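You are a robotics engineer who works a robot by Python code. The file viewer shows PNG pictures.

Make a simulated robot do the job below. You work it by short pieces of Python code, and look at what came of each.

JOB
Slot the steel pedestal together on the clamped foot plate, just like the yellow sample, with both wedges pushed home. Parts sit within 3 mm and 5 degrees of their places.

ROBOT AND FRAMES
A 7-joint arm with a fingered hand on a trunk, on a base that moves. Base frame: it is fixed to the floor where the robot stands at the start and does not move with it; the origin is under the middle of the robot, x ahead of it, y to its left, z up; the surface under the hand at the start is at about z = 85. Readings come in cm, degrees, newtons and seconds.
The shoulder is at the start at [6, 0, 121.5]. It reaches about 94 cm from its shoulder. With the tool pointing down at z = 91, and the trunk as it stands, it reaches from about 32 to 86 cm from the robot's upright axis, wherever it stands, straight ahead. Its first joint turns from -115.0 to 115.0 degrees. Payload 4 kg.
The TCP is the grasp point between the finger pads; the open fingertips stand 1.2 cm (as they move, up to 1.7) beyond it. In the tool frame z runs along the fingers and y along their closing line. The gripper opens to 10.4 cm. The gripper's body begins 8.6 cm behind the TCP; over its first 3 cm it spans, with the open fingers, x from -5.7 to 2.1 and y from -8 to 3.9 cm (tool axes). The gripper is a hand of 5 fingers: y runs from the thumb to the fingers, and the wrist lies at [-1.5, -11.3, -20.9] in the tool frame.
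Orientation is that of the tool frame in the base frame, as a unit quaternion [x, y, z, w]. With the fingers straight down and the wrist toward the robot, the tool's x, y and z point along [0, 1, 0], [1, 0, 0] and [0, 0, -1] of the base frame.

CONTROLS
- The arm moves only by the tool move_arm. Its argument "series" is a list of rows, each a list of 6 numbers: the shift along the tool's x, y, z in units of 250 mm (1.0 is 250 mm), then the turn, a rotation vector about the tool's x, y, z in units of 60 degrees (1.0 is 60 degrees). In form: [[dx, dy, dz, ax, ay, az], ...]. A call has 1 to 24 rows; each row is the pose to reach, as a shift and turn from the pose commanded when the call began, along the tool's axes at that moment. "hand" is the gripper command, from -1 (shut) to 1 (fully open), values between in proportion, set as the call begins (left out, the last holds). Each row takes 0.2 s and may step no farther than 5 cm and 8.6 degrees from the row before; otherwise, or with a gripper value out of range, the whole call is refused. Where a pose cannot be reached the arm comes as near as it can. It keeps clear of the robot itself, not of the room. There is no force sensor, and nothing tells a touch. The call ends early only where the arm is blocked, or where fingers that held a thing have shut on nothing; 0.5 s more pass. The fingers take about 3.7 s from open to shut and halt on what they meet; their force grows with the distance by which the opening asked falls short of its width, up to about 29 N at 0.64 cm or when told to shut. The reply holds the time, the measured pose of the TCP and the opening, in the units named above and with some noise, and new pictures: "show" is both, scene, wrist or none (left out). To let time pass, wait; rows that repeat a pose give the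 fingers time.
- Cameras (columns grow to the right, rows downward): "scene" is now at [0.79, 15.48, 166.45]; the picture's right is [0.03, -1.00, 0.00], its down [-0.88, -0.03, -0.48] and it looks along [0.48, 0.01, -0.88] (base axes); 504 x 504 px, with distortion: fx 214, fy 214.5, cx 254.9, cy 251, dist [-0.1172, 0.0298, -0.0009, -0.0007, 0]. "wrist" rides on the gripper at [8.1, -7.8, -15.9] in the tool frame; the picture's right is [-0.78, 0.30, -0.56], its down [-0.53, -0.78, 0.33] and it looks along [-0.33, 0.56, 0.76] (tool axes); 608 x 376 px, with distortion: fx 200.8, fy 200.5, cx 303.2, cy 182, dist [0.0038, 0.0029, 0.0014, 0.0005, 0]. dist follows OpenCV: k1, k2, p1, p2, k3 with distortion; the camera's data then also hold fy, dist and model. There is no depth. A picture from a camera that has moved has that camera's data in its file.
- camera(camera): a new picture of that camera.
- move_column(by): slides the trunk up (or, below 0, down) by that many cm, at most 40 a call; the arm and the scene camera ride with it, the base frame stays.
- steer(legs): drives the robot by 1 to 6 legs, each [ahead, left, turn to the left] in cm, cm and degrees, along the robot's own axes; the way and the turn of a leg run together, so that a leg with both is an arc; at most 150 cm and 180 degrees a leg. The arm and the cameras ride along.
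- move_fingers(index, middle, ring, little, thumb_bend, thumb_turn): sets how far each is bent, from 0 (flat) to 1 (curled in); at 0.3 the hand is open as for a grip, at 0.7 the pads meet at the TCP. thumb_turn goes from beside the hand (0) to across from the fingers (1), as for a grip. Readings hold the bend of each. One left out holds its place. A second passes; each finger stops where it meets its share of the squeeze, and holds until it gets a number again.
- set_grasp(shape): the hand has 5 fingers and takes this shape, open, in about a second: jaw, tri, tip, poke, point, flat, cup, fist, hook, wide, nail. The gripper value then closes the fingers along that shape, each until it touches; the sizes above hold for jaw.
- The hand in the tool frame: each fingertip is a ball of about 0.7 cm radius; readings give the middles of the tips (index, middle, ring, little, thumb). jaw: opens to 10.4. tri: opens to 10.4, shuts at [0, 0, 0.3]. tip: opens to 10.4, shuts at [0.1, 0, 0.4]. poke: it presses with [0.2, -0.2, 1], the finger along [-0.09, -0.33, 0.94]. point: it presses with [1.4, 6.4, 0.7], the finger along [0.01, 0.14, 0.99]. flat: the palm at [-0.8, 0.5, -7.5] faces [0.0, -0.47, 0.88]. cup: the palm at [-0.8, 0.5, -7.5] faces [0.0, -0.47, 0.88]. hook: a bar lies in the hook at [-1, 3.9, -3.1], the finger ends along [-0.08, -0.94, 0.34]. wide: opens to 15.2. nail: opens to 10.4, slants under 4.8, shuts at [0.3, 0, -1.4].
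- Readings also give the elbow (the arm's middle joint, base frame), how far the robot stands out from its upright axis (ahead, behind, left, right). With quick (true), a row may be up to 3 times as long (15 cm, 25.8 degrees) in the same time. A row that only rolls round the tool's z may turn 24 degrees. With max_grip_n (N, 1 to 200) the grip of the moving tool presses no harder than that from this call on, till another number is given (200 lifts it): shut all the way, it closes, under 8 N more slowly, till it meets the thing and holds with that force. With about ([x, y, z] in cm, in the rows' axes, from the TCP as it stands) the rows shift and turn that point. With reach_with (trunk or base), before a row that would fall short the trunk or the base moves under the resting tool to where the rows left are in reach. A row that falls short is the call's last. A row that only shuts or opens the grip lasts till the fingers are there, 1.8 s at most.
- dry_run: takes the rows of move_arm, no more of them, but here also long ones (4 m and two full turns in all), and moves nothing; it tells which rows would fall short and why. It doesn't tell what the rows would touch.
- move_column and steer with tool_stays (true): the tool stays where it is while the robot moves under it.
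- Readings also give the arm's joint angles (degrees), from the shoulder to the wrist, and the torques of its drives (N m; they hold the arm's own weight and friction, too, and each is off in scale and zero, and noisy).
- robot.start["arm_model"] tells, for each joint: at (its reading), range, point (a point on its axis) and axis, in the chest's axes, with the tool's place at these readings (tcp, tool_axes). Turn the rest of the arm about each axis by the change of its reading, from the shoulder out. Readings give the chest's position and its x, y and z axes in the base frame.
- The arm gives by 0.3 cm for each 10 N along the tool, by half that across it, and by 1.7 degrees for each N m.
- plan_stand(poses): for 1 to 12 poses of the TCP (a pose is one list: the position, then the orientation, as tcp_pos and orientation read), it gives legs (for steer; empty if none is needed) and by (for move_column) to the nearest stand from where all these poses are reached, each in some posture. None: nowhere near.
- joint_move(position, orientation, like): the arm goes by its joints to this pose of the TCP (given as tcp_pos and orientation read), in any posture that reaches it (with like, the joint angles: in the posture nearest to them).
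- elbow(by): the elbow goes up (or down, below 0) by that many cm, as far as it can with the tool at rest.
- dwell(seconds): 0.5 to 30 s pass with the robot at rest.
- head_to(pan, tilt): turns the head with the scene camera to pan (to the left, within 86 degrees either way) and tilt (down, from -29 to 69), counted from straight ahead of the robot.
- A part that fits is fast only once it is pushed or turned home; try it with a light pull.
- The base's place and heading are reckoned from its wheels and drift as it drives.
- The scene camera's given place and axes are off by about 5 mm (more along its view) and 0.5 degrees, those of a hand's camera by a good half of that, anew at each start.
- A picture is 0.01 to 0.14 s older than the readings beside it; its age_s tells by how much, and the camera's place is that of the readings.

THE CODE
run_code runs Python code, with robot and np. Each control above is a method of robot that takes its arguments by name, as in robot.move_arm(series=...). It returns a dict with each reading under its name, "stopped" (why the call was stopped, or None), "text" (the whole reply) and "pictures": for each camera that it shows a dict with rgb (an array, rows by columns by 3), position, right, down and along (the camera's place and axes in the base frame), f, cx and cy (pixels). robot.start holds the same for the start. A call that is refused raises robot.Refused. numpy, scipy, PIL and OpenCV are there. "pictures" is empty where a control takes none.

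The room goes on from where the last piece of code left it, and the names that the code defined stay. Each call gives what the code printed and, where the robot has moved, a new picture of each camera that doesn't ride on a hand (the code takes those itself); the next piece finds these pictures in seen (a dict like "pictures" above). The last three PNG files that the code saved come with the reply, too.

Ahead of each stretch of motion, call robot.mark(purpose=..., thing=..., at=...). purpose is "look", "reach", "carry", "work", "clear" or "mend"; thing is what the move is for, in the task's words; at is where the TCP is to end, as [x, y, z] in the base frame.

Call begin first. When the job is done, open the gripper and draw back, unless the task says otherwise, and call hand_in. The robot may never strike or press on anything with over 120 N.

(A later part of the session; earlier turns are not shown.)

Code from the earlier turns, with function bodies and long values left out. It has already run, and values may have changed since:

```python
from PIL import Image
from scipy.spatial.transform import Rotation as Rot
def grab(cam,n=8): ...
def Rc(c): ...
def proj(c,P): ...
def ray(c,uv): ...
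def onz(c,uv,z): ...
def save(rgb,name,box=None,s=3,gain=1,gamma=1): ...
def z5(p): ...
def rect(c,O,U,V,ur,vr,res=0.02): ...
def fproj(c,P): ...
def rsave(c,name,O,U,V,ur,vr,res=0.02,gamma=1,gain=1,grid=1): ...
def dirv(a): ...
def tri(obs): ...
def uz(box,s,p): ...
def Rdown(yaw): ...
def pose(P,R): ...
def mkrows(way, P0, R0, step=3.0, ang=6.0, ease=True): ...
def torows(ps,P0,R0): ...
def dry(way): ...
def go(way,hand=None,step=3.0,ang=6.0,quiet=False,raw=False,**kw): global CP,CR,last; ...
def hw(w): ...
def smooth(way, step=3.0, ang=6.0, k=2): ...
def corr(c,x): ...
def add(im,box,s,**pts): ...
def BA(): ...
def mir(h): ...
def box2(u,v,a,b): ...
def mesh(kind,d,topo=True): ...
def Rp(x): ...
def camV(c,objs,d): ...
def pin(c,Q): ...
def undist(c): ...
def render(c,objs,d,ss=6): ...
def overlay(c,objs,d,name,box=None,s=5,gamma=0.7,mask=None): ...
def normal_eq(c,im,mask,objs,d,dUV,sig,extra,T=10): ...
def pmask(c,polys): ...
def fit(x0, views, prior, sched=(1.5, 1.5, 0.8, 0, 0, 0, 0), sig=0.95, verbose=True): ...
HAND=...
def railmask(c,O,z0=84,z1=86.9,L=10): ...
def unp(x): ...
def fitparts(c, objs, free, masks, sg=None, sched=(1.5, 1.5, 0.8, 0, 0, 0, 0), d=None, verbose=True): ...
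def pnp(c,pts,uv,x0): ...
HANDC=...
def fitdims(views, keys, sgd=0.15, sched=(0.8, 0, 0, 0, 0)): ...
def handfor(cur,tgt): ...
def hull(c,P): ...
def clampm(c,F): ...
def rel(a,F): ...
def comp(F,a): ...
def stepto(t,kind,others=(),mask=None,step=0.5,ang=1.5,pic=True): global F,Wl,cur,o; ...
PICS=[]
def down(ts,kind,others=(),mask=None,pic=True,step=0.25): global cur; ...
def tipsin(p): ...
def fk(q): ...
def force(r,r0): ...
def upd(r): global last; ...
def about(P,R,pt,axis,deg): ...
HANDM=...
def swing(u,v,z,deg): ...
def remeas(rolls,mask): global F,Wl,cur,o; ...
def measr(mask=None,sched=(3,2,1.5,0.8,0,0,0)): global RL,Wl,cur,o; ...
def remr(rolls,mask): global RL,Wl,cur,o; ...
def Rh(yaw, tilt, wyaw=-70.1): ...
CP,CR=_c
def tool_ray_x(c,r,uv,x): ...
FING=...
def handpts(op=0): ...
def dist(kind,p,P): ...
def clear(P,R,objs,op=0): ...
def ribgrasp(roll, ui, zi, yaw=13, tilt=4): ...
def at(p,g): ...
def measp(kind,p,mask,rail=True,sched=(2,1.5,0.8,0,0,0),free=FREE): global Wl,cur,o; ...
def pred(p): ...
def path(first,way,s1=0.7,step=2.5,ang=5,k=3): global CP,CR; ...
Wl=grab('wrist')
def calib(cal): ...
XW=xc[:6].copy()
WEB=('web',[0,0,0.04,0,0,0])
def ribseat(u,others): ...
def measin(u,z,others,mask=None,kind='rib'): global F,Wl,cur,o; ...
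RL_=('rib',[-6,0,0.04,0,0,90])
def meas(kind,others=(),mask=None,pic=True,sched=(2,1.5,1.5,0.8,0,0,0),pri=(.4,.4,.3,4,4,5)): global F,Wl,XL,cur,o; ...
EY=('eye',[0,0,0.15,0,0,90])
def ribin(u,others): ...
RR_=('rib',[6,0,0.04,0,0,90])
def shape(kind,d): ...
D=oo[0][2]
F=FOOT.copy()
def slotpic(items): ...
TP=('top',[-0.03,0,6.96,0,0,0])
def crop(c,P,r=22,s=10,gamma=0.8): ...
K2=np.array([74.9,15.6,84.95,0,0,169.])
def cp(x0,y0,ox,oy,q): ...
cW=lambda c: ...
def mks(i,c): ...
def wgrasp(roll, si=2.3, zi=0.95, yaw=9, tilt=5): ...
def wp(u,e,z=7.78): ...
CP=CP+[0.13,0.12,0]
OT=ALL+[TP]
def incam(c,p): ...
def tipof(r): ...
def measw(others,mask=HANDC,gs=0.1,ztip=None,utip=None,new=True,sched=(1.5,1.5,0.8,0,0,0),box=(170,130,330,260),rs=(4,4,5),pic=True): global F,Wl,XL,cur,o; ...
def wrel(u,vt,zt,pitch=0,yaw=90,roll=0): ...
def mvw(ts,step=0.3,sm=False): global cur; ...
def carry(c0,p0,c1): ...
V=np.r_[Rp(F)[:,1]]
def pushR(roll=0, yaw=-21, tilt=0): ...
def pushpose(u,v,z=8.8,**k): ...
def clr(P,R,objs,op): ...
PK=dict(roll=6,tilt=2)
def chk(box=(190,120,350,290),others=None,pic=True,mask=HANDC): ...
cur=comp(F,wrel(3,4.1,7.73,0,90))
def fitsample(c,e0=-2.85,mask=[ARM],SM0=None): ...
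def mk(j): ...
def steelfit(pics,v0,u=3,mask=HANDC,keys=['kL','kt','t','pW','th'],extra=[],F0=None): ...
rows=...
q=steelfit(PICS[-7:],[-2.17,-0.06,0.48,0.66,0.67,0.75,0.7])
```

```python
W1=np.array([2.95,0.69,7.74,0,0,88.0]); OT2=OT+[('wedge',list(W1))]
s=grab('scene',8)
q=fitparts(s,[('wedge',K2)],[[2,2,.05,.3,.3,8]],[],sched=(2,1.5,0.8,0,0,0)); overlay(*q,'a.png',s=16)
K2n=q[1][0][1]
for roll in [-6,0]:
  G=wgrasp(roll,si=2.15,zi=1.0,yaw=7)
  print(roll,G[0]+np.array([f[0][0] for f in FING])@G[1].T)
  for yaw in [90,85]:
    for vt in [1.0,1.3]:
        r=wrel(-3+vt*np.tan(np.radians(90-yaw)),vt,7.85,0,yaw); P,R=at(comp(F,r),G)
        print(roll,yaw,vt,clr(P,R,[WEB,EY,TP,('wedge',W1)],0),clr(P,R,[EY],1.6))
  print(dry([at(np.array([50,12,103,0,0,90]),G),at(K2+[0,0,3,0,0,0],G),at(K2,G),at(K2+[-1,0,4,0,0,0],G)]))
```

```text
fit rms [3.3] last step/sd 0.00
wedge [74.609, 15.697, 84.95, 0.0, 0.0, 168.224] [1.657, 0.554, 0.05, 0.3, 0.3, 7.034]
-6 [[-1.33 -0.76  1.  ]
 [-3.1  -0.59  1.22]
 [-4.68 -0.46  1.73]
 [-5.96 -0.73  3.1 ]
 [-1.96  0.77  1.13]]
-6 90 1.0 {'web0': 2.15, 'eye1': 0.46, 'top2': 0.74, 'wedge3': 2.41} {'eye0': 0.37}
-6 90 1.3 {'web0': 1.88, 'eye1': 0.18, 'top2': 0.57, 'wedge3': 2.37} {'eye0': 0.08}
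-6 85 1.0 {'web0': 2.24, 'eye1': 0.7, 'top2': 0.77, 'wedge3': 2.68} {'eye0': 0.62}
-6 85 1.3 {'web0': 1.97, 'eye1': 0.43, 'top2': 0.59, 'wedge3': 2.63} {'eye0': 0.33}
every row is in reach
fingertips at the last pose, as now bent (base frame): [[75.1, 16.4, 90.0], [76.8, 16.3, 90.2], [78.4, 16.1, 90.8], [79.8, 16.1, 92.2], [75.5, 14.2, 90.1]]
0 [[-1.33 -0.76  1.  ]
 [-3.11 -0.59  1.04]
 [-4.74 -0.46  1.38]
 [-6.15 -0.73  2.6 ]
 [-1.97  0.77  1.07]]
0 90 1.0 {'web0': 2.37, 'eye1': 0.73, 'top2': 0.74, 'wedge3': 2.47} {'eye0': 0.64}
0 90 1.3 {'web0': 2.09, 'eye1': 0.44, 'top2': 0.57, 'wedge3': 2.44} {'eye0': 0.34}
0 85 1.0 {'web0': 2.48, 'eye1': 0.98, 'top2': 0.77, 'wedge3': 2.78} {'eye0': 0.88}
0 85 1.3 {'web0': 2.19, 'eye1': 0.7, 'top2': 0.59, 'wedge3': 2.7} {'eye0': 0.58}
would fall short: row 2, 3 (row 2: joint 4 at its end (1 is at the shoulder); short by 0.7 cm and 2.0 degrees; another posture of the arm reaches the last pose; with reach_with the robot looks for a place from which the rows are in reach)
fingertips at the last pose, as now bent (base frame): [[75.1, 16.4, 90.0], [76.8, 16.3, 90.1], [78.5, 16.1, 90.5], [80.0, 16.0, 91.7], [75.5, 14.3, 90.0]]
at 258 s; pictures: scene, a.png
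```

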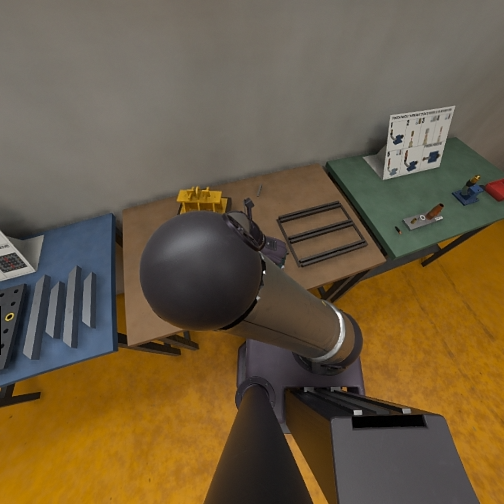

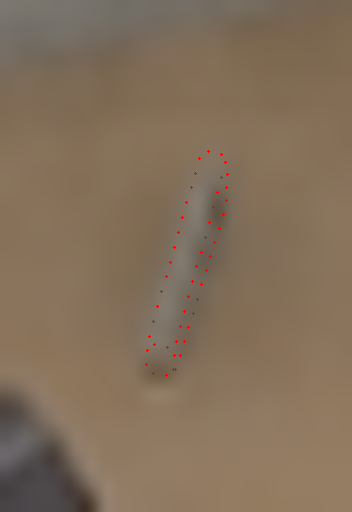

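```python
G2=wgrasp(-6,si=2.2,zi=1.0,yaw=7); K2=np.r_[K2n[:2],84.96,0,0,168.2]
robot.mark(purpose='reach',thing='second wedge',at=[float(x) for x in at(K2,G2)[0]])
Rz=lambda a:Rot.from_rotvec([0,0,np.radians(a)]).as_matrix()
way=[(CP-0.8*V+[0,0,3.0],Rz(6)@CR),(np.array([36,11,102.5]),Rz(25)@CR),(np.array([50,11,103]),Rdown(-10)),(np.array([68,13.5,97]),Rz(-25)@at(K2,G2)[1]),at(K2+[-0.5,0,3.8,0,0,0],G2)]
print([np.round(np.degrees(np.arctan2(r[1,1],r[0,1]))) for p,r in way])
d_=dry(way); print(d_)
if d_.startswith('every'):
    rows=smooth(way,3.5,8.0); print(len(rows))
    go(rows,raw=True,hand=hw(3.4))
    c=grab('wrist',6); cw=corr(c,XW)
    save(c['rgb'],'a.png',None,2,gamma=0.7)
    overlay(cw,[('wedge',K2)],D,'c.png',s=12);
```

```text
[np.float64(-85.0), np.float64(-66.0), np.float64(-10.0), np.float64(61.0), np.float64(86.0)]
every row is in reach
fingertips at the last pose, as now bent (base frame): [[75.5, 16.5, 89.8], [77.2, 16.4, 90.0], [78.8, 16.2, 90.6], [80.2, 16.2, 92.0], [75.9, 14.4, 89.9]]
27
t 265.4 cmd [76.01 15.43 90.18] err [ 0.06  0.07 -0.05] rot [-0.15  0.09 -0.18] w 3.3
  q [10.5, 88.7, 69.6, 27.2, -31.1, 66.0, -84.0] tau [0.7, -24.84, 5.05, -2.29, 0.61, -0.17, 0.16]
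  tips [[0.6, 2.46, 0.41], [-1.17, 2.41, 0.44], [-2.85, 2.46, 0.03], [-4.28, 2.69, -1.23], [0.04, -2.49, 0.34]] chest [0.26, -0.0, 114.49]
at 265 s; pictures: scene, a.png, c.png
```

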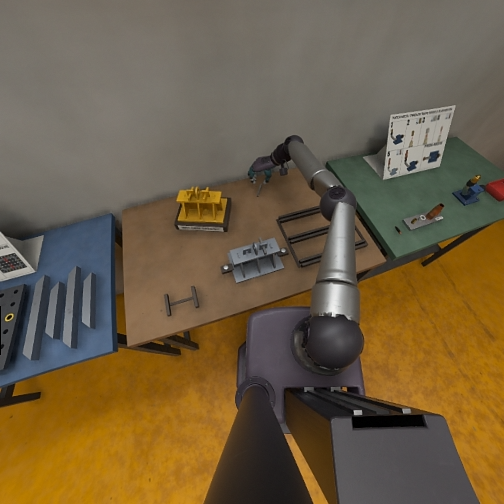

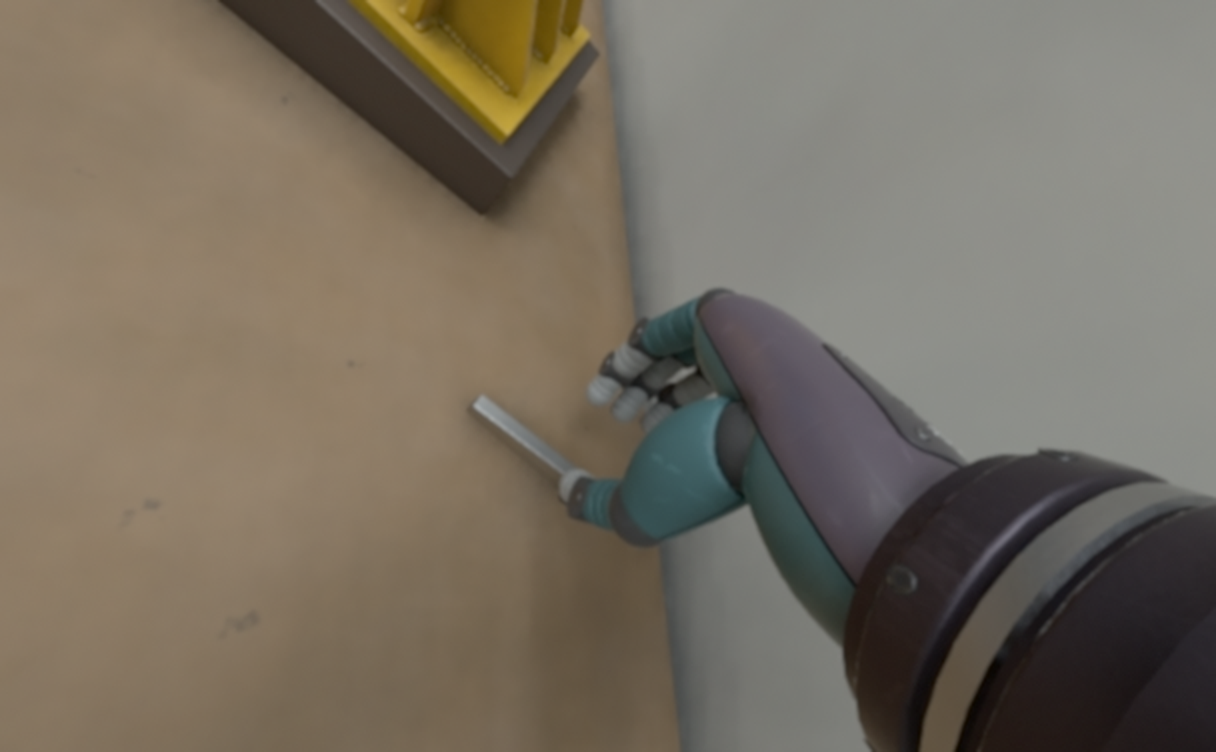

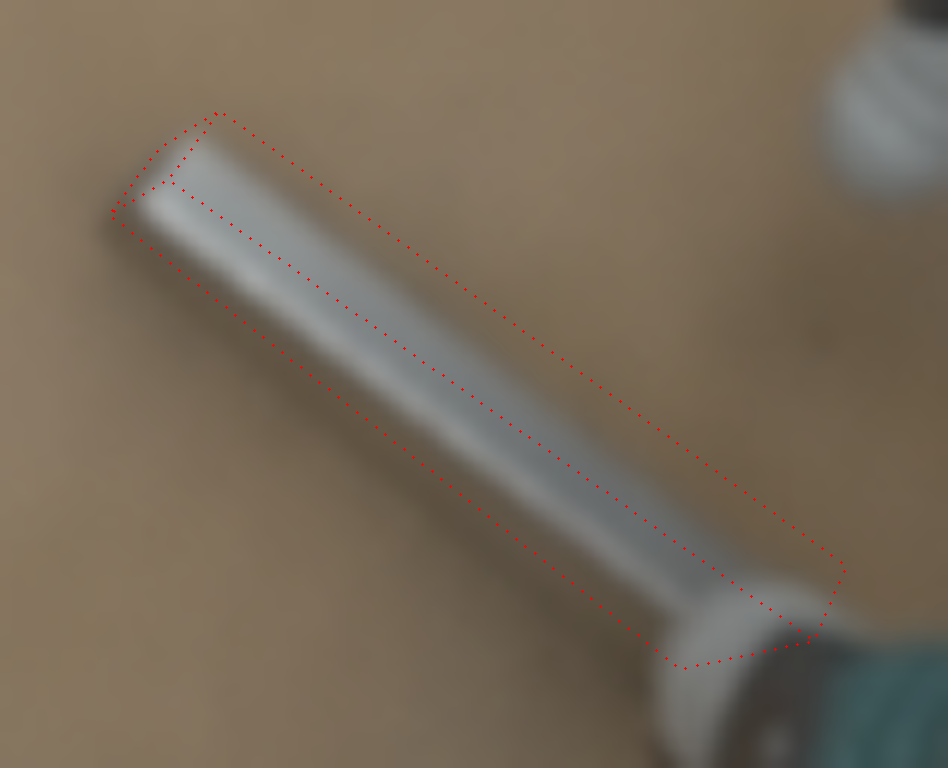

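```python
measp('wedge',K2+[0,-0.55,0,0,0,180-2],HAND,rail=False,free=[1,1,.05,.3,.3,5],sched=(3,2,1.5,0.8,0,0,0))
measp('wedge',K2+[0,-0.55,0,0,0,-2],HAND,rail=False,free=[1,1,.05,.3,.3,5],sched=(3,2,1.5,0.8,0,0,0)); K2=cur.copy()
res=[]
for i,p in enumerate(PICS[:-2]):
    cc=corr(p,XW); dd=(K2[:3]-cc['position'])@cc['along']
    if dd<3: continue
    uv=fproj(cc,K2[:3])[0]
    if 10<uv[0]<598 and 10<uv[1]<366 and not (uv[0]>290 and uv[1]>140+max(0,uv[0]-350)*0.38): res.append((round(float(dd),1),i,np.round(uv).tolist(),np.round(cc['position']).tolist()))
res.sort(); print(res[:12])
ims=[]
for r in res[:3]:
    u,v=map(int,r[2]); box=(max(0,u-30),max(0,v-30),max(0,u-30)+60,max(0,v-30)+60)
    ims.append(overlay(corr(PICS[r[1]],XW),[('wedge',K2)],D,None,box=box,s=8))
Image.fromarray(np.hstack(ims)).save('a.png')
```

```text
fit rms [3.89] last step/sd 0.41
wedge [74.277, 15.224, 84.959, 0.008, -0.019, 353.237] [0.114, 0.041, 0.05, 0.299, 0.3, 0.781]
fit rms [3.47] last step/sd 0.03
wedge [74.405, 15.212, 84.959, -0.027, 0.001, 165.683] [0.036, 0.032, 0.05, 0.297, 0.3, 0.582]
[(38.8, 44, [240.0, 121.0], [54.0, -14.0, 108.0]), (40.9, 45, [242.0, 130.0], [54.0, -14.0, 111.0]), (41.8, 43, [243.0, 135.0], [54.0, -14.0, 112.0]), (47.4, 18, [392.0, 155.0], [26.0, 18.0, 104.0]), (47.9, 66, [378.0, 131.0], [28.0, 19.0, 110.0]), (48.1, 65, [377.0, 130.0], [28.0, 19.0, 110.0]), (48.3, 63, [376.0, 132.0], [28.0, 19.0, 111.0]), (48.3, 64, [376.0, 131.0], [28.0, 19.0, 110.0]), (48.8, 62, [374.0, 134.0], [29.0, 19.0, 111.0]), (49.7, 6, [363.0, 143.0], [27.0, 20.0, 107.0]), (49.7, 7, [364.0, 144.0], [27.0, 20.0, 107.0]), (49.9, 8, [360.0, 144.0], [27.0, 21.0, 107.0])]
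at 265 s; pictures: b.png, a.png
```

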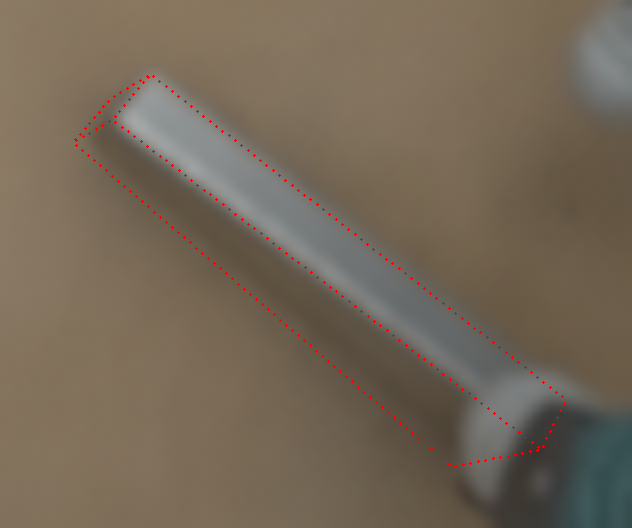

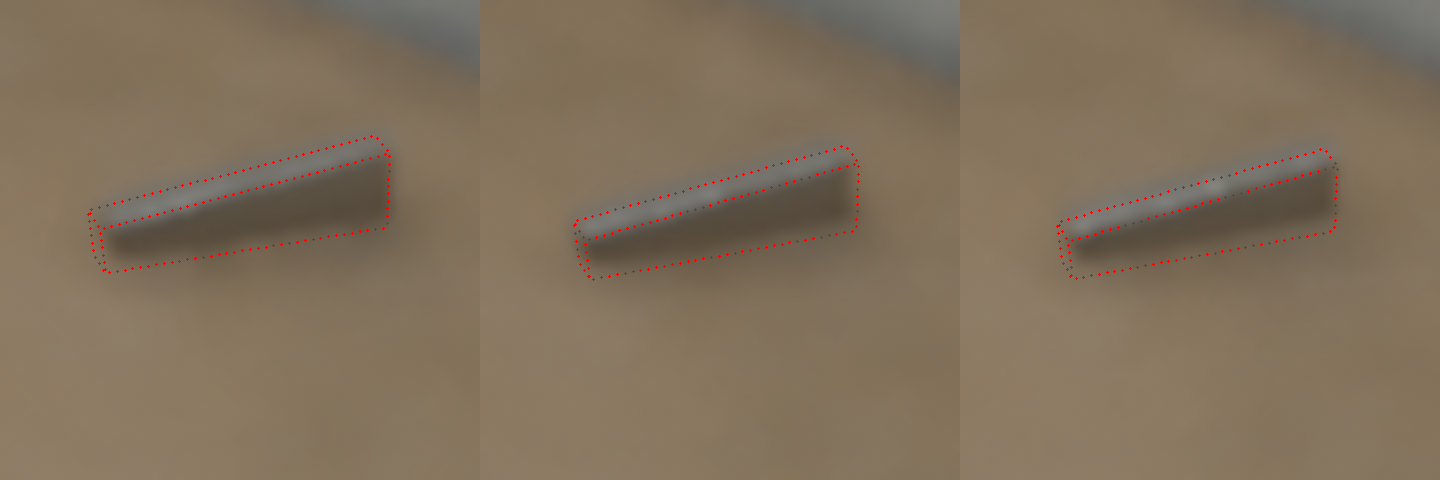

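```python
K2[3:5]=0
P,R=at(K2,G2)
robot.mark(purpose='reach',thing='second wedge',at=[float(x) for x in P])
go(smooth([(P+[0,0,2.4],R),(P+[0,0.03,0],R)],0.8,2.0),raw=True,hand=hw(1.9))
measp('wedge',K2,HANDM,rail=False,free=[.3,.3,.06,.5,.5,2])
print(tipsin(cur)); print('pred',(CP+np.array([f[0][0] for f in FING])@CR.T-cur[:3])@Rp(cur))
save(Wl['rgb'],'a.png',(220,120,400,300),6,gamma=0.7)
```

```text
t 267.3 cmd [76.29 14.89 86.37] err [-0.04 -0.09 -0.  ] rot [-0.36  0.07  0.03] w 2.04
  q [10.6, 91.8, 68.5, 26.8, -30.9, 62.3, -84.6] tau [-0.21, -23.89, 4.63, -2.44, 0.7, -0.01, 0.04]
  tips [[0.58, 1.58, 0.39], [-1.16, 1.75, 0.4], [-2.65, 1.7, 0.04], [-4.17, 1.84, -1.25], [0.09, -1.68, 0.31]] chest [0.26, -0.0, 114.49]
fit rms [4.48] last step/sd 0.05
wedge [74.509, 15.33, 84.965, -0.035, -0.014, 165.438] [0.051, 0.055, 0.059, 0.492, 0.493, 1.027]
[[-1.07 -1.45  1.06]
 [-2.77 -1.83  1.26]
 [-4.2  -1.95  1.78]
 [-5.55 -2.17  3.24]
 [-1.99  1.72  0.98]]
pred [[-1.2  -0.65  0.99]
 [-2.97 -0.49  1.22]
 [-4.55 -0.37  1.72]
 [-5.83 -0.64  3.09]
 [-1.83  0.87  1.13]]
at 267 s; pictures: scene, b.png, a.png
```

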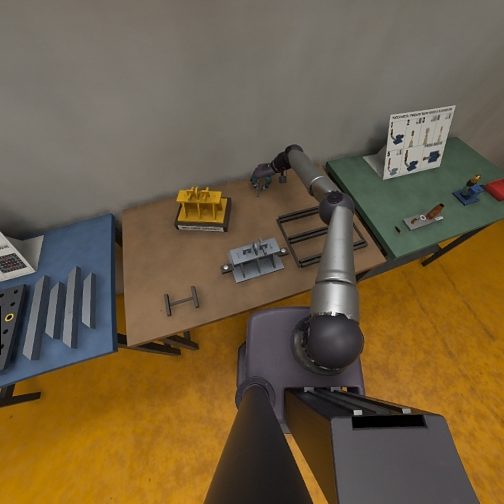

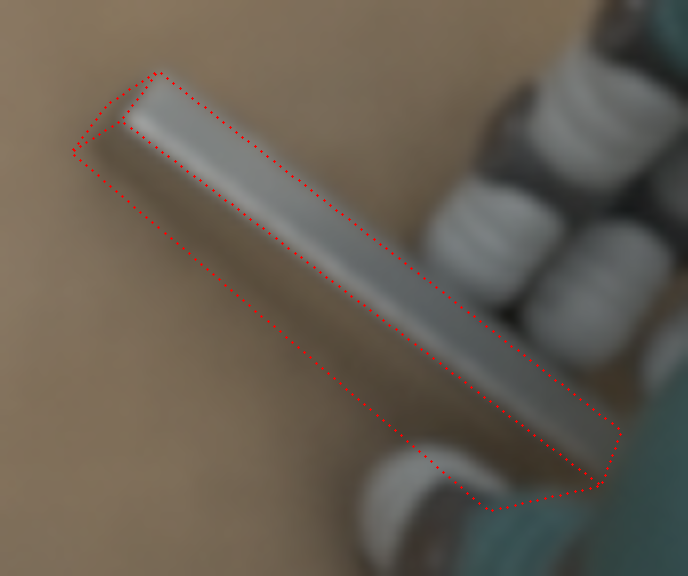

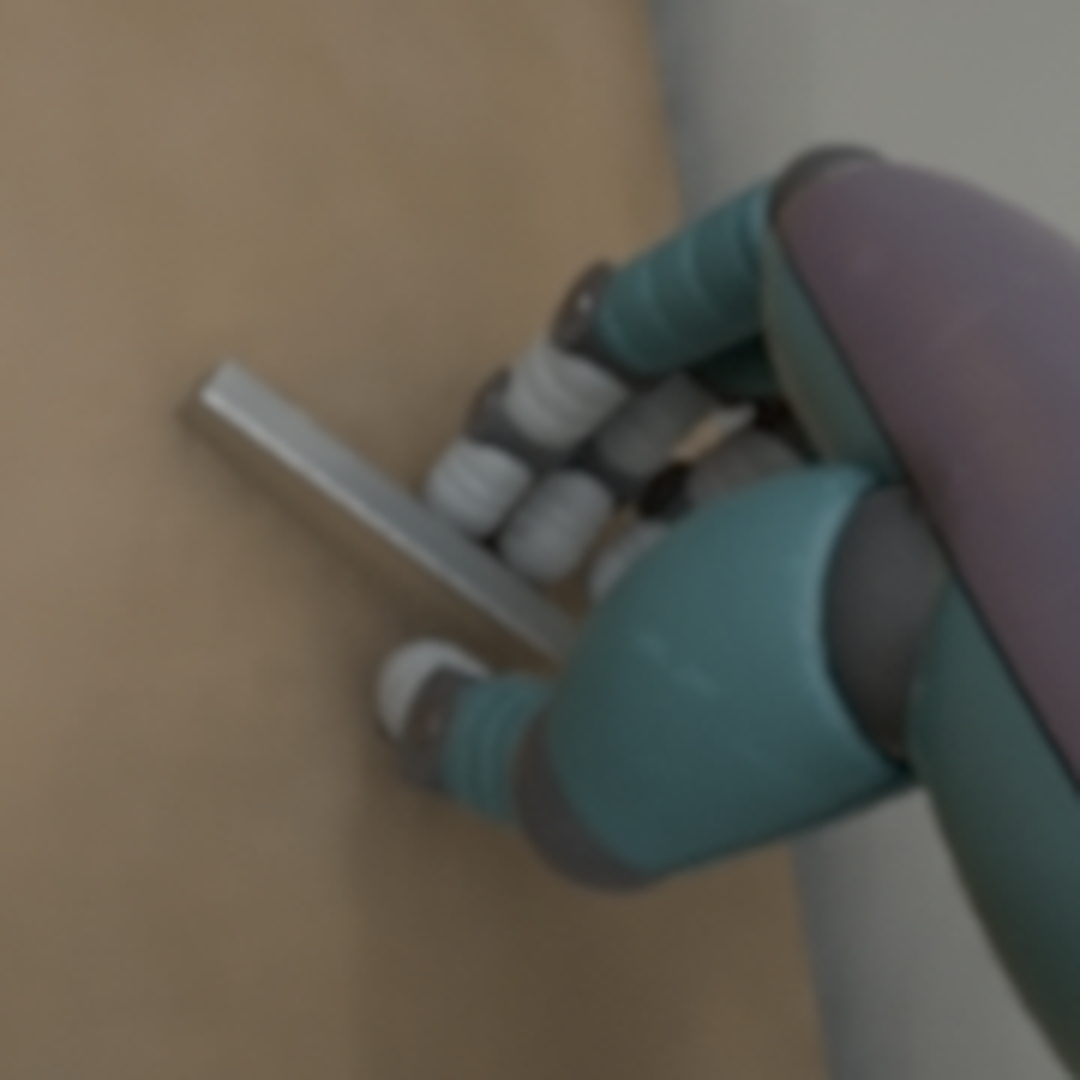

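```python
go([(CP+[0.08,0.05,0],CR)]*7,raw=True,hand=-1,max_grip_n=14)
measp('wedge',cur,HANDC,rail=False,free=[.3,.3,.06,4,1,6]); KT2=cur.copy(); GC=incam(corr(Wl,XW),cur)
print(tipsin(cur))
save(Wl['rgb'],'a.png',(220,120,400,300),6,gamma=0.7)
```

```text
t 269.9 cmd [76.37 14.94 86.37] err [-0.01 -0.05 -0.05] rot [-0.36  0.07  0.03] w 0.27
  q [10.4, 91.8, 68.6, 26.3, -30.9, 62.4, -84.7] tau [-0.36, -24.7, 4.85, -1.99, 0.75, -0.12, 0.08]
  tips [[0.45, 0.76, 0.44], [-1.06, 0.66, 0.39], [-2.65, 0.09, -0.07], [-4.18, 0.33, -1.19], [0.02, -0.98, 0.2]] chest [0.26, -0.0, 114.49]
fit rms [3.82] last step/sd 0.03
wedge [74.443, 15.171, 84.961, -0.477, 0.078, 167.988] [0.052, 0.093, 0.059, 2.444, 0.972, 1.461]
[[-1.47 -0.88  0.91]
 [-2.97 -0.91  1.13]
 [-4.54 -0.44  1.73]
 [-5.92 -0.73  3.02]
 [-2.03  0.83  1.1 ]]
at 270 s; pictures: scene, b.png, a.png
```

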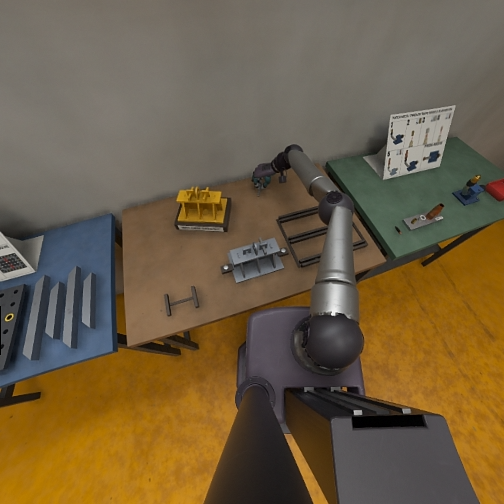

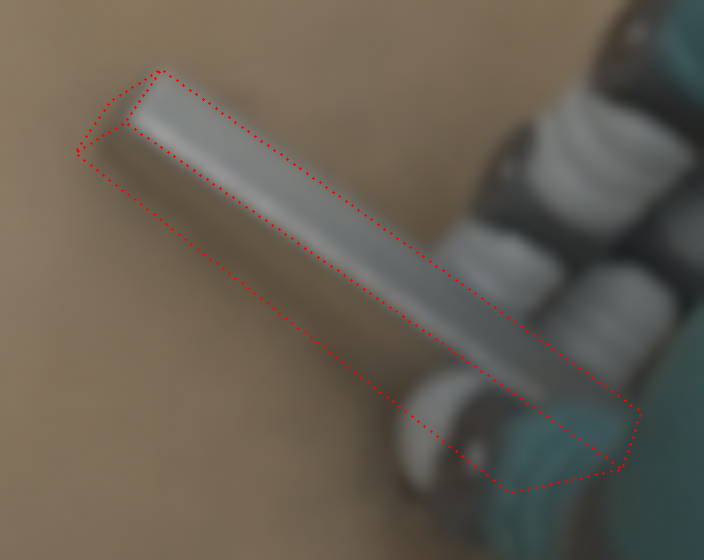

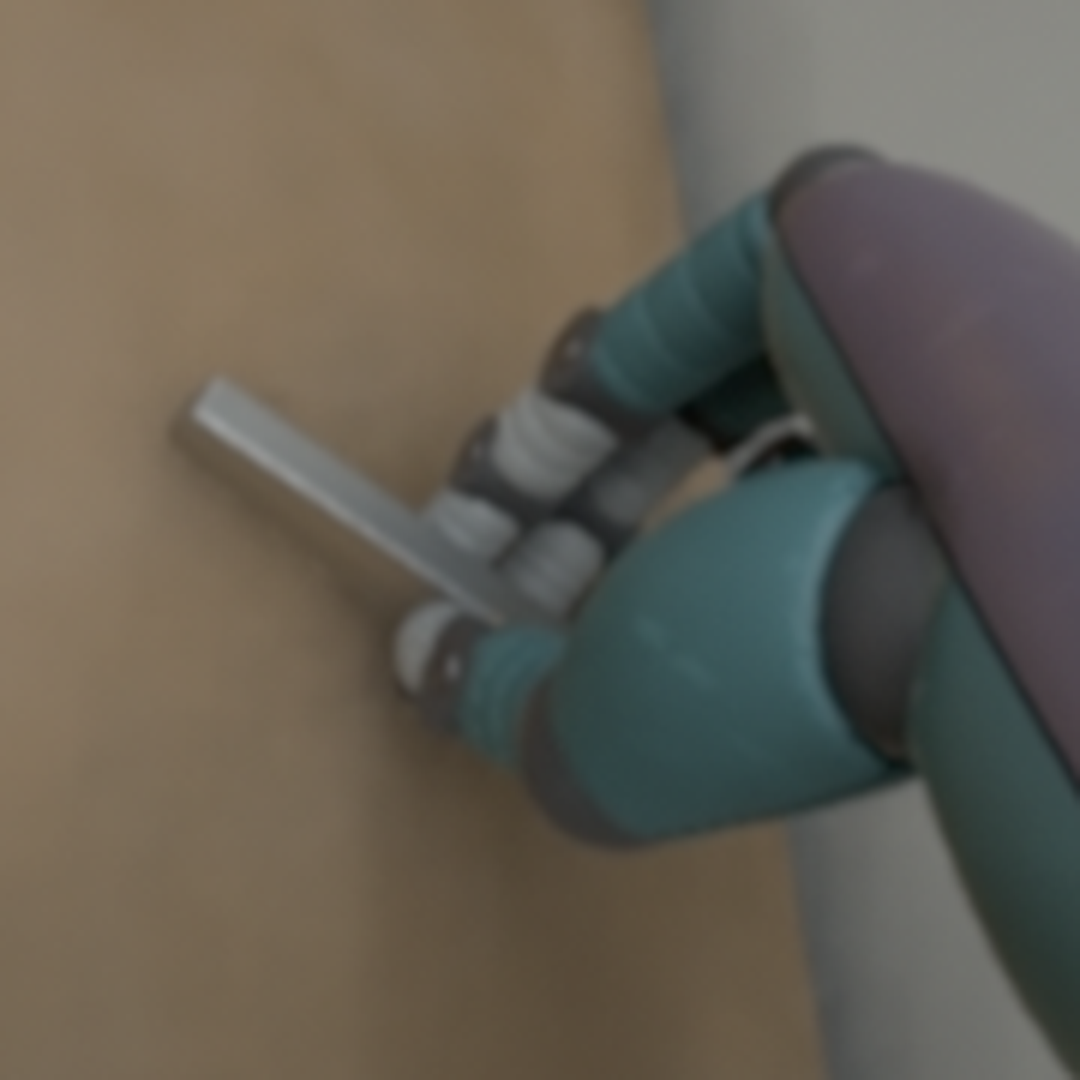

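```python
tg=comp(F,wrel(-3.1,-1.7,8.9,0,87))
robot.mark(purpose='carry',thing='second wedge',at=[float(x) for x in handfor(cur,comp(F,wrel(-2.95,1.25,7.8,0,87)))[0]])
way=[handfor(cur,np.array(t,float)) for t in [cur+[-0.2,0,1.5,0,0,0],cur+[-1.5,0,4.5,0,0,-3],[67,13.5,96,0,0,143],[50,12,102,0,0,80],[37,16,102,0,0,32],comp(F,wrel(-3.1,-2.6,13.5,0,89)),tg]]
d_=dry(way+[handfor(cur,comp(F,wrel(-2.95,1.25,7.8,0,87))),pushpose(-3.3,-6.9,**PK),pushpose(-3,-3,**PK)]); print(d_)
if d_.startswith('every'):
    rows=smooth(way,3.5,7.5); print(len(rows))
    go(rows,raw=True); cur=tg
    measw(OT2,box=(170,110,340,270),sched=(2,1.5,1.5,0.8,0,0,0)); print(tipsin(cur))
```

```text
every row is in reach
fingertips at the last pose, as now bent (base frame): [[34.1, 17.3, 94.3], [32.5, 17.5, 94.2], [30.9, 18.1, 94.5], [29.3, 17.8, 95.6], [33.6, 19.1, 94.6]]
28
t 277.2 cmd [30.   16.97 95.88] err [-0.23  0.03 -0.06] rot [0.1  0.22 0.23] w 0.3
  q [-93.1, 35.9, -44.7, 119.7, -10.1, 58.8, 121.7] tau [0.58, -10.97, -1.77, -3.38, -0.71, 0.71, 0.18]
  tips [[0.45, 0.76, 0.44], [-1.06, 0.66, 0.39], [-2.65, 0.09, -0.07], [-4.18, 0.33, -1.19], [0.02, -0.98, 0.2]] chest [0.11, 0.23, 114.51]
fit rms [2.92] last step/sd 0.30
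F [ 37.8   16.31  85.61   0.    -0.26 -70.04] REL [-3.12 -5.64  8.67 -2.23  7.05 85.67] [0.05 0.05 0.08 0.62 1.65 1.07]
tip [-2.86 -2.19  8.24] tip rel web [-2.85 -2.25  8.2 ] over plate 0.49 slip [ 0.1  -0.02  0.13]
web [-0.01  0.03  0.04 -0.19 -0.02  0.07] top [-0.03  0.    7.01  0.09 -0.31  0.25]
[[-1.33 -0.68  0.93]
 [-2.84 -0.74  0.96]
 [-4.49 -0.33  1.38]
 [-6.   -0.7   2.49]
 [-1.95  1.01  1.1 ]]
at 277 s; pictures: scene, a.png, b.png
```

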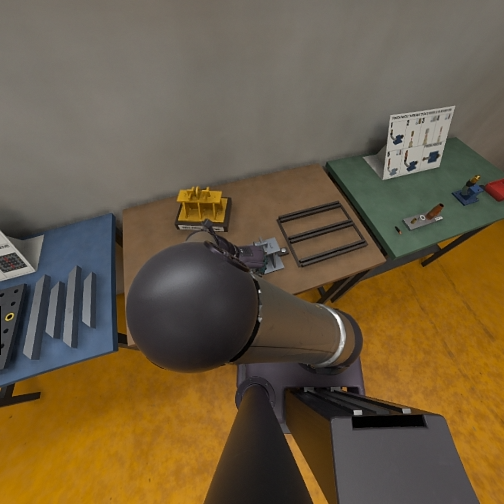

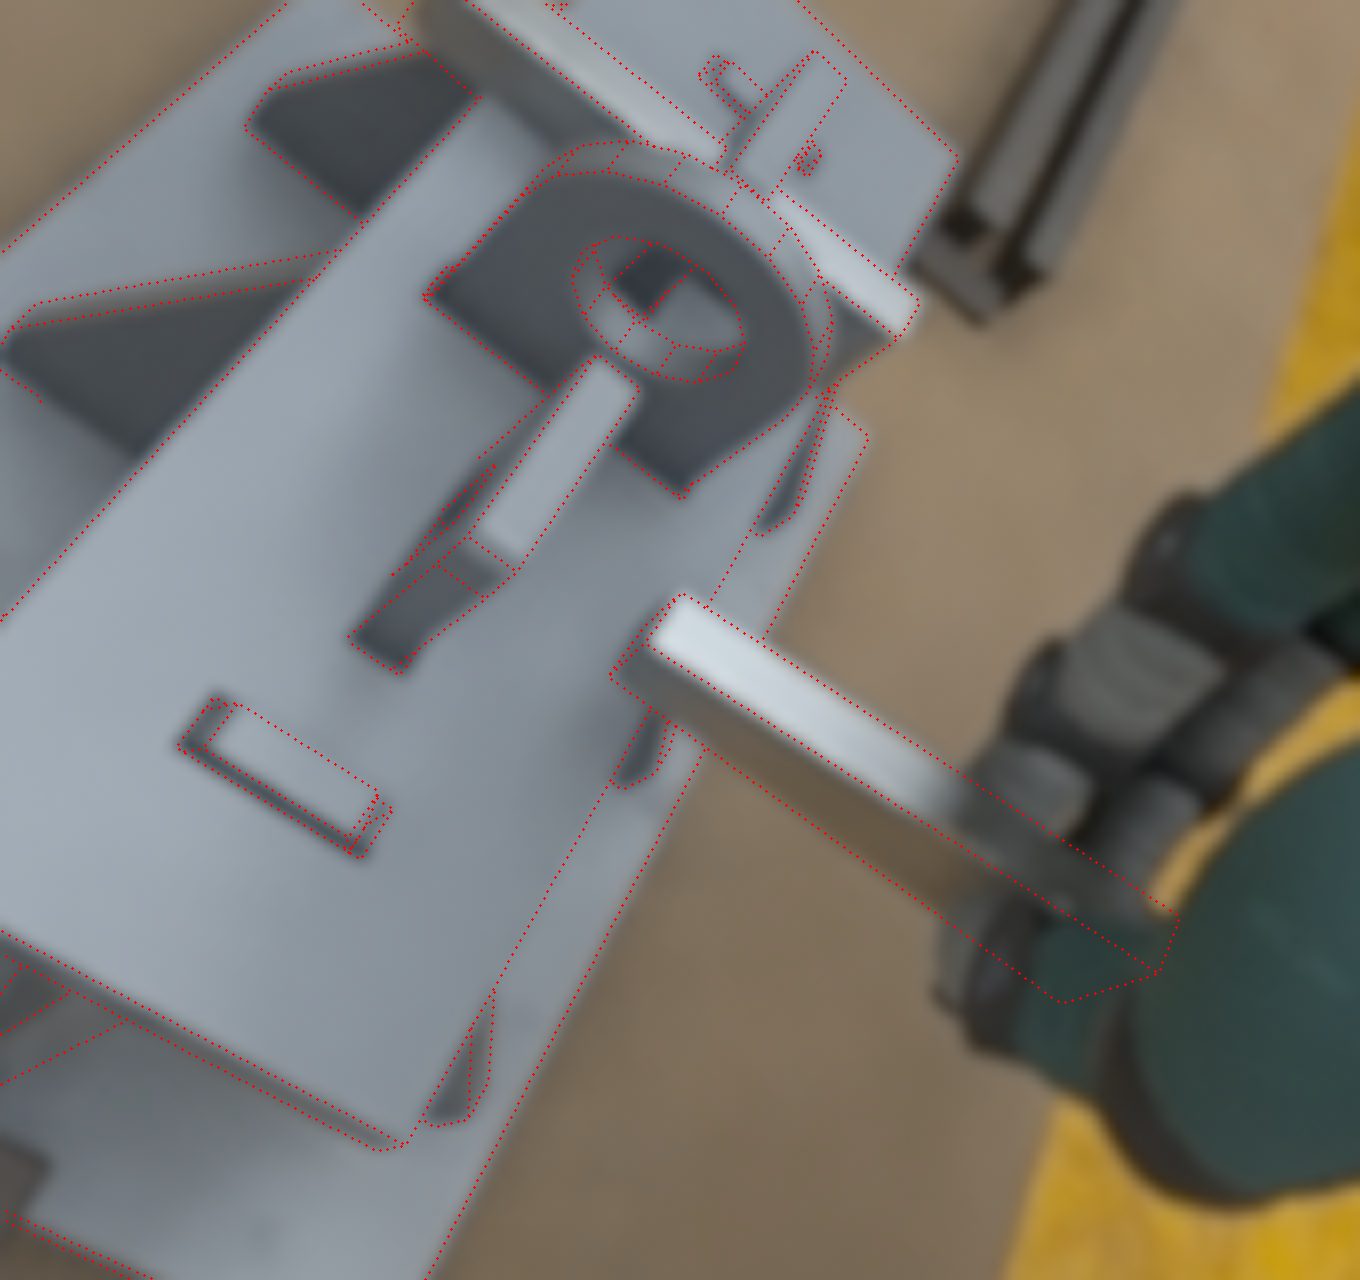

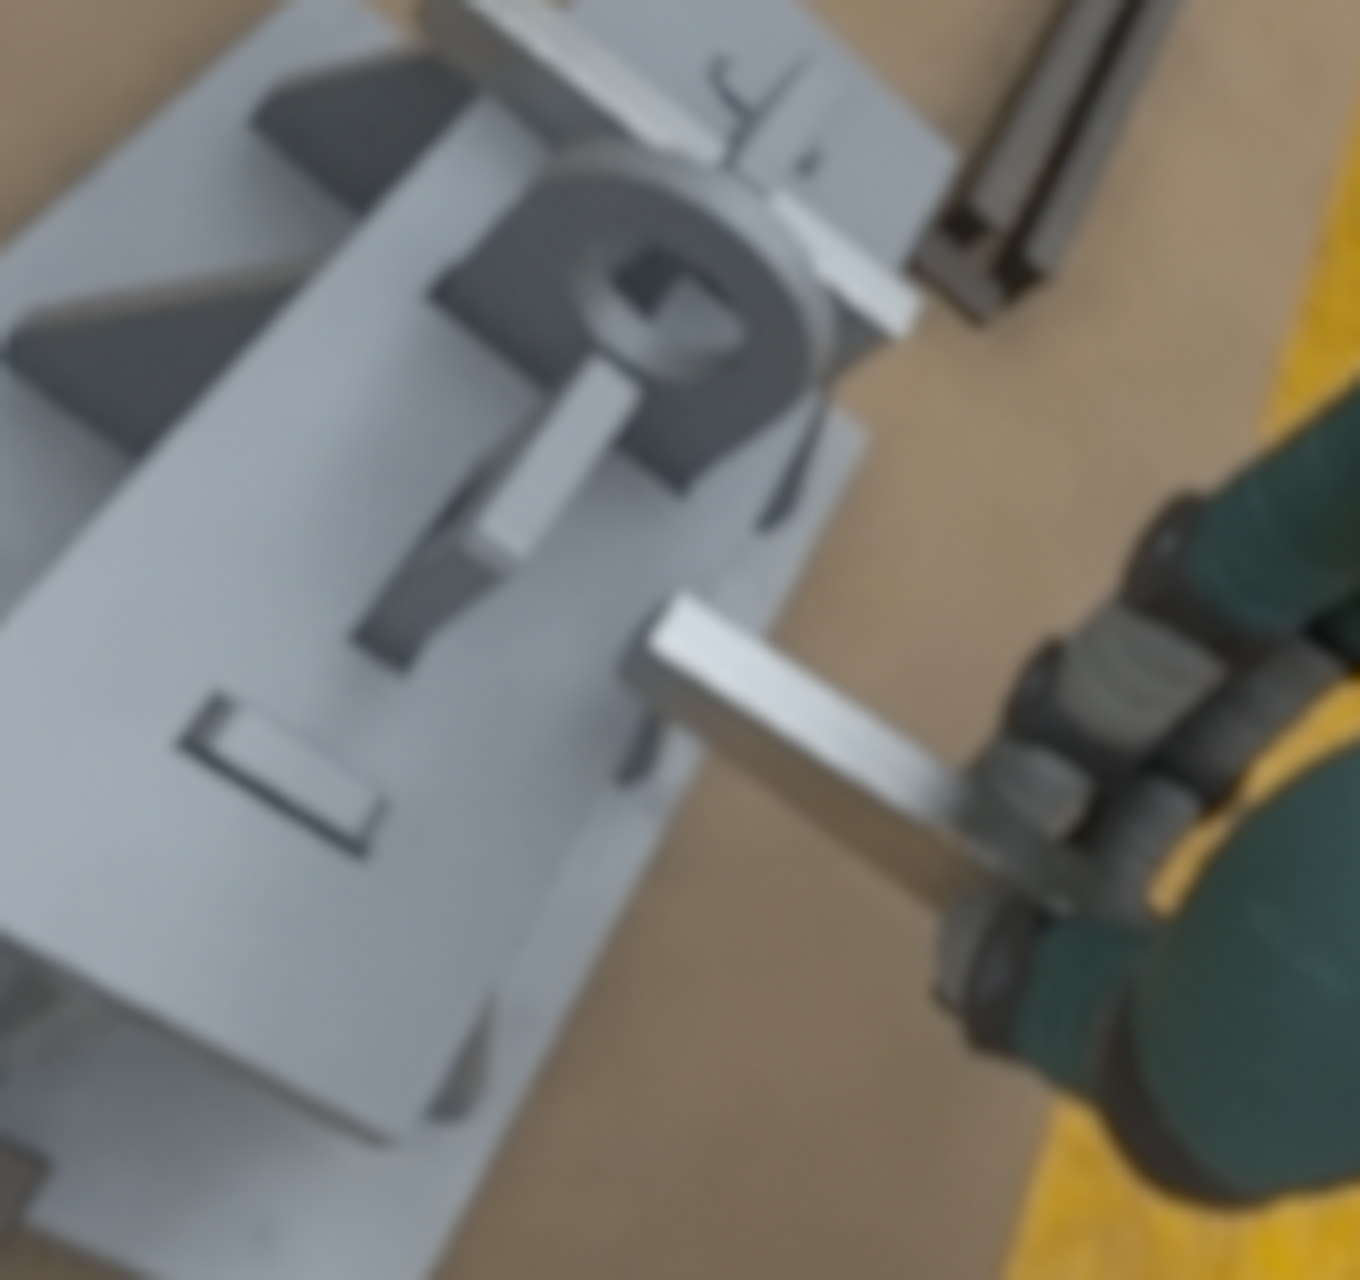

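```python
r=rel(cur,F); r[4]=3.5; r[5]=87; cur=comp(F,r)
measw(OT2,new=False,rs=(3,0.5,2),pic=False,gs=0.06)
ref=last
mvw([wrel(-3.06,-1.1,8.15,3,87),wrel(-3.04,-0.7,7.7,3,87)],0.35,True)
measw(OT2,box=(190,130,340,260),ztip=0,gs=0.07); print(force(last,ref)@Rp(F))
```

```text
fit rms [2.88] last step/sd 0.24
F [ 37.8   16.31  85.61  -0.    -0.26 -70.04] REL [-3.2  -5.52  8.82 -2.33  3.8  87.54] [0.04 0.03 0.05 0.6  0.47 0.4 ]
tip [-3.06 -2.05  8.59] tip rel web [-3.04 -2.1   8.54] over plate 0.83 slip [ 0.09 -0.04  0.08]
web [-0.01  0.03  0.04 -0.18 -0.02  0.06] top [-0.03 -0.    7.01  0.1  -0.31  0.24]
t 279.0 cmd [31.25 17.4  94.92] err [-0.16 -0.02  0.09] rot [0.09 0.15 0.21] w 0.23
  q [-90.2, 37.0, -44.0, 118.9, -8.8, 55.8, 120.4] tau [0.75, -10.96, -1.96, -3.29, -0.7, 0.58, 0.11]
  tips [[0.49, 0.84, 0.43], [-1.04, 0.71, 0.29], [-2.65, 0.09, -0.07], [-4.18, 0.33, -1.19], [0.04, -0.98, 0.32]] chest [0.11, 0.23, 114.51]
fit rms [2.92] last step/sd 0.75
F [ 37.75  16.3   85.73   0.08  -0.23 -69.94] REL [-3.2  -4.05  7.92  0.35  2.79 86.85] [0.03 0.07 0.04 0.92 0.73 0.5 ]
tip [-3.01 -0.58  7.75] tip rel web [-2.99 -0.6   7.71] over plate 0.01 slip [ 0.04 -0.04  0.02]
web [-0.01  0.02  0.04 -0.02 -0.04  0.08] top [-0.03 -0.01  6.98  0.09 -0.21  0.17]
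[-0.3  -0.39  1.02]
at 279 s; pictures: scene, a.png, b.png
```

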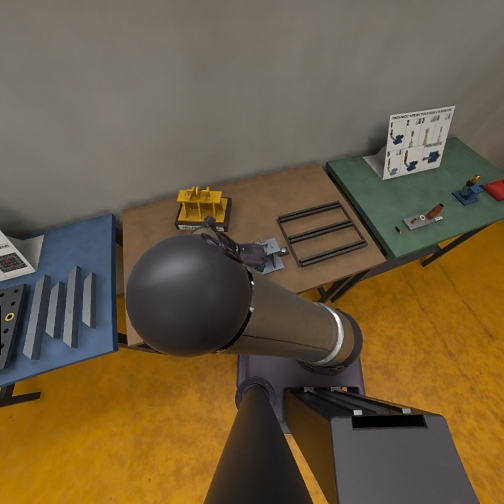

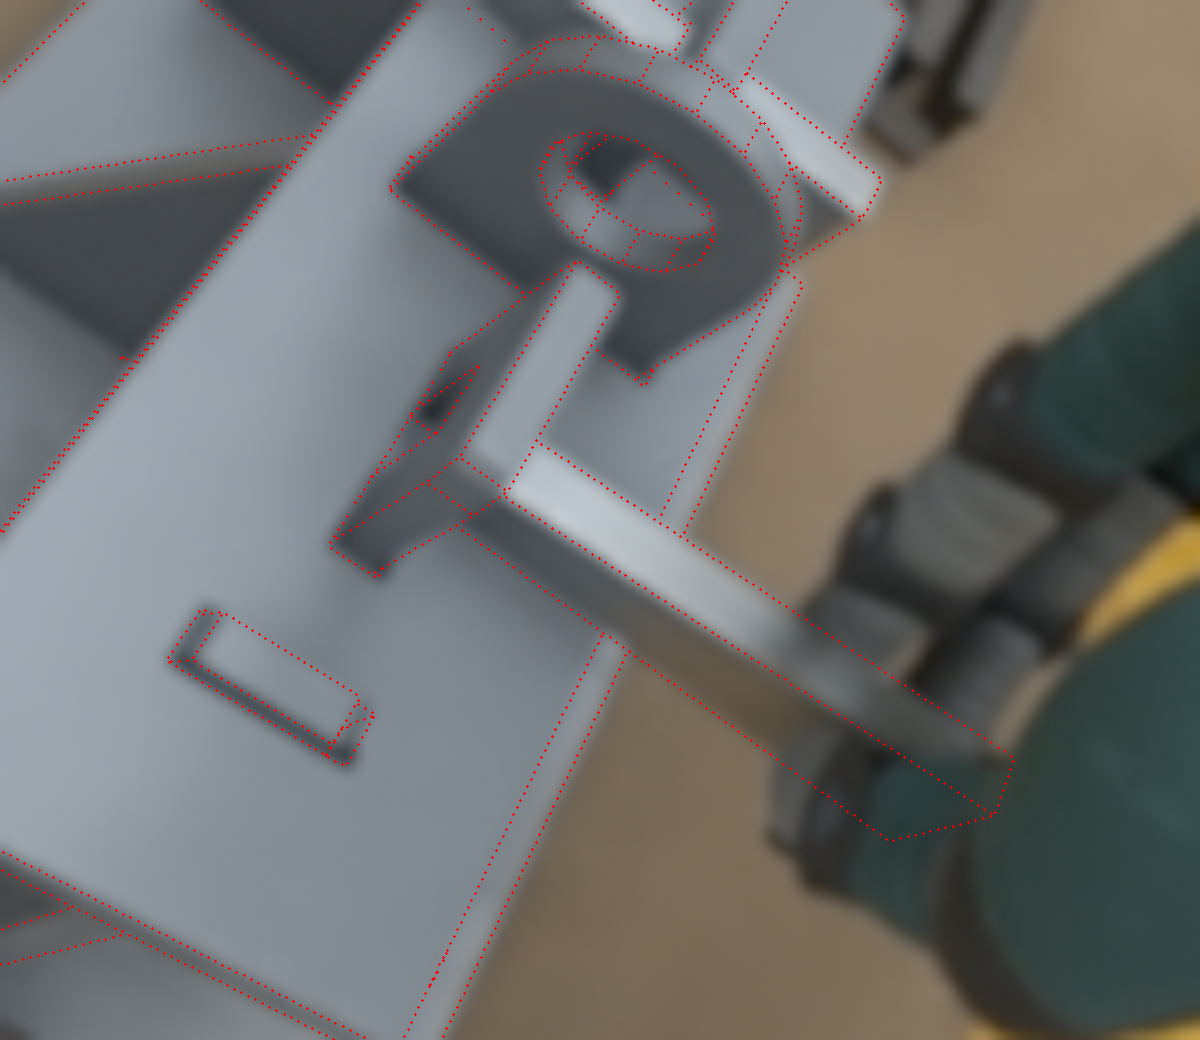

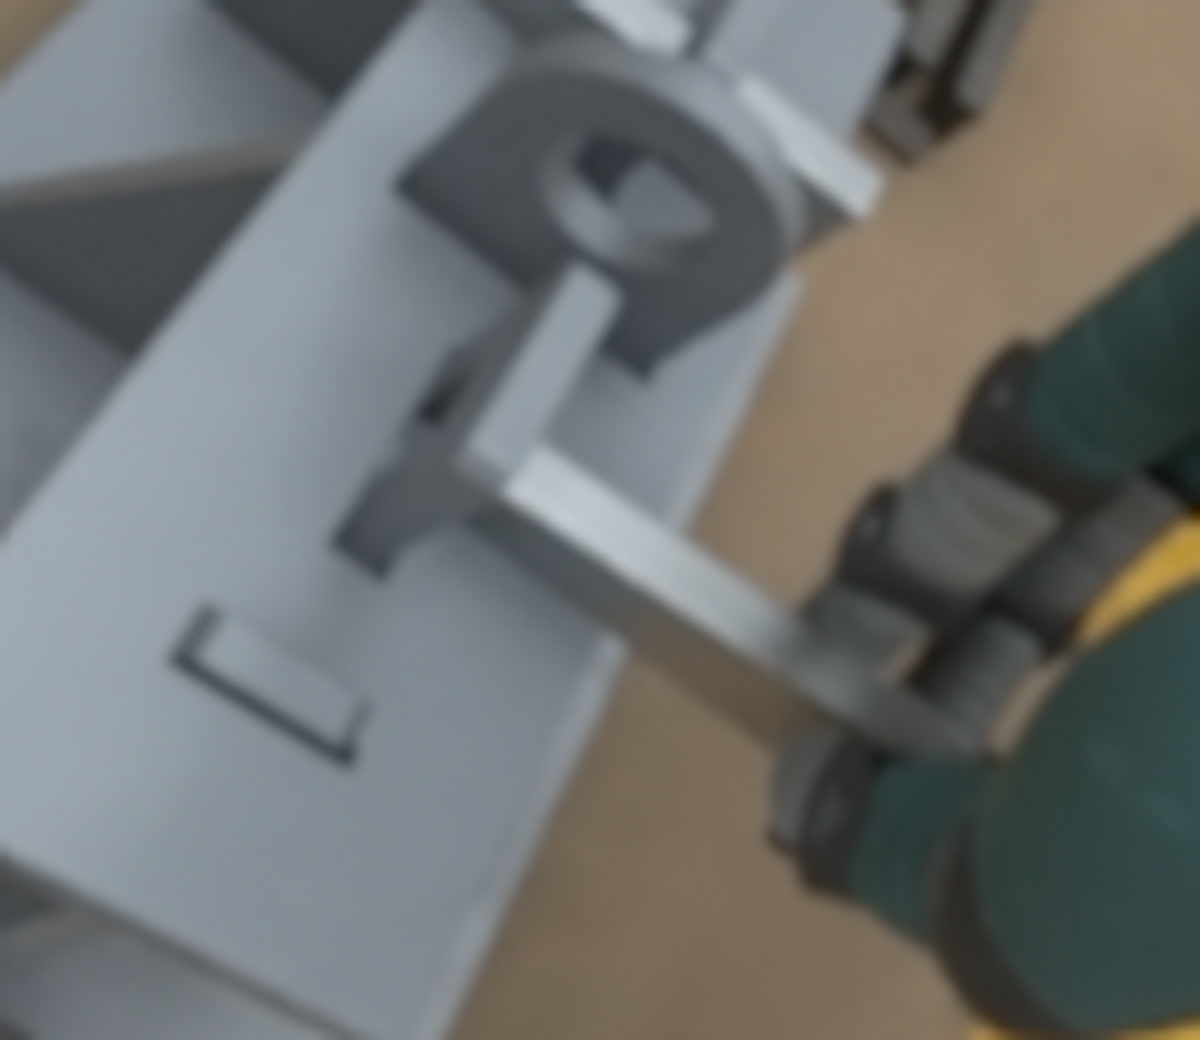

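```python
WB=Wl; pB=cur.copy(); ref=last
mvw([wrel(-3.03,-0.42,7.95,2.5,87),wrel(-3.0,0.15,7.98,2,87)],0.2)
measw(OT2,box=(190,130,340,260),gs=0.07,rs=(3,1,4)); print(force(last,ref)@Rp(F)); print(tipof(rel(carry(WB,pB,Wl),F)))
```

```text
t 280.4 cmd [31.92 17.64 95.08] err [0.06 0.06 0.09] rot [-0.09  0.02  0.08] w 0.22
  q [-90.1, 37.7, -44.4, 118.0, -9.1, 55.9, 120.8] tau [-0.36, -11.38, -2.9, -3.57, -0.85, 0.64, 0.15]
  tips [[0.56, 0.8, 0.52], [-1.04, 0.71, 0.29], [-2.65, 0.09, -0.07], [-4.18, 0.33, -1.19], [0.04, -0.98, 0.32]] chest [0.12, 0.23, 114.51]
fit rms [2.85] last step/sd 0.35
F [ 37.75  16.27  85.6    0.1   -0.33 -70.04] REL [-3.27 -3.23  8.02  2.44  2.25 86.88] [0.06 0.05 0.07 1.33 0.96 0.77]
tip [-3.08  0.24  7.88] tip rel web [-3.06  0.21  7.85] over plate 0.13 slip [-0.02 -0.02  0.02]
web [-0.02  0.02  0.04 -0.08 -0.06  0.08] top [-0.03  0.    7.    0.05 -0.28  0.27]
[ 0.89 -0.   -3.14]
[-2.99  0.21  7.94]
at 280 s; pictures: scene, a.png, b.png
```

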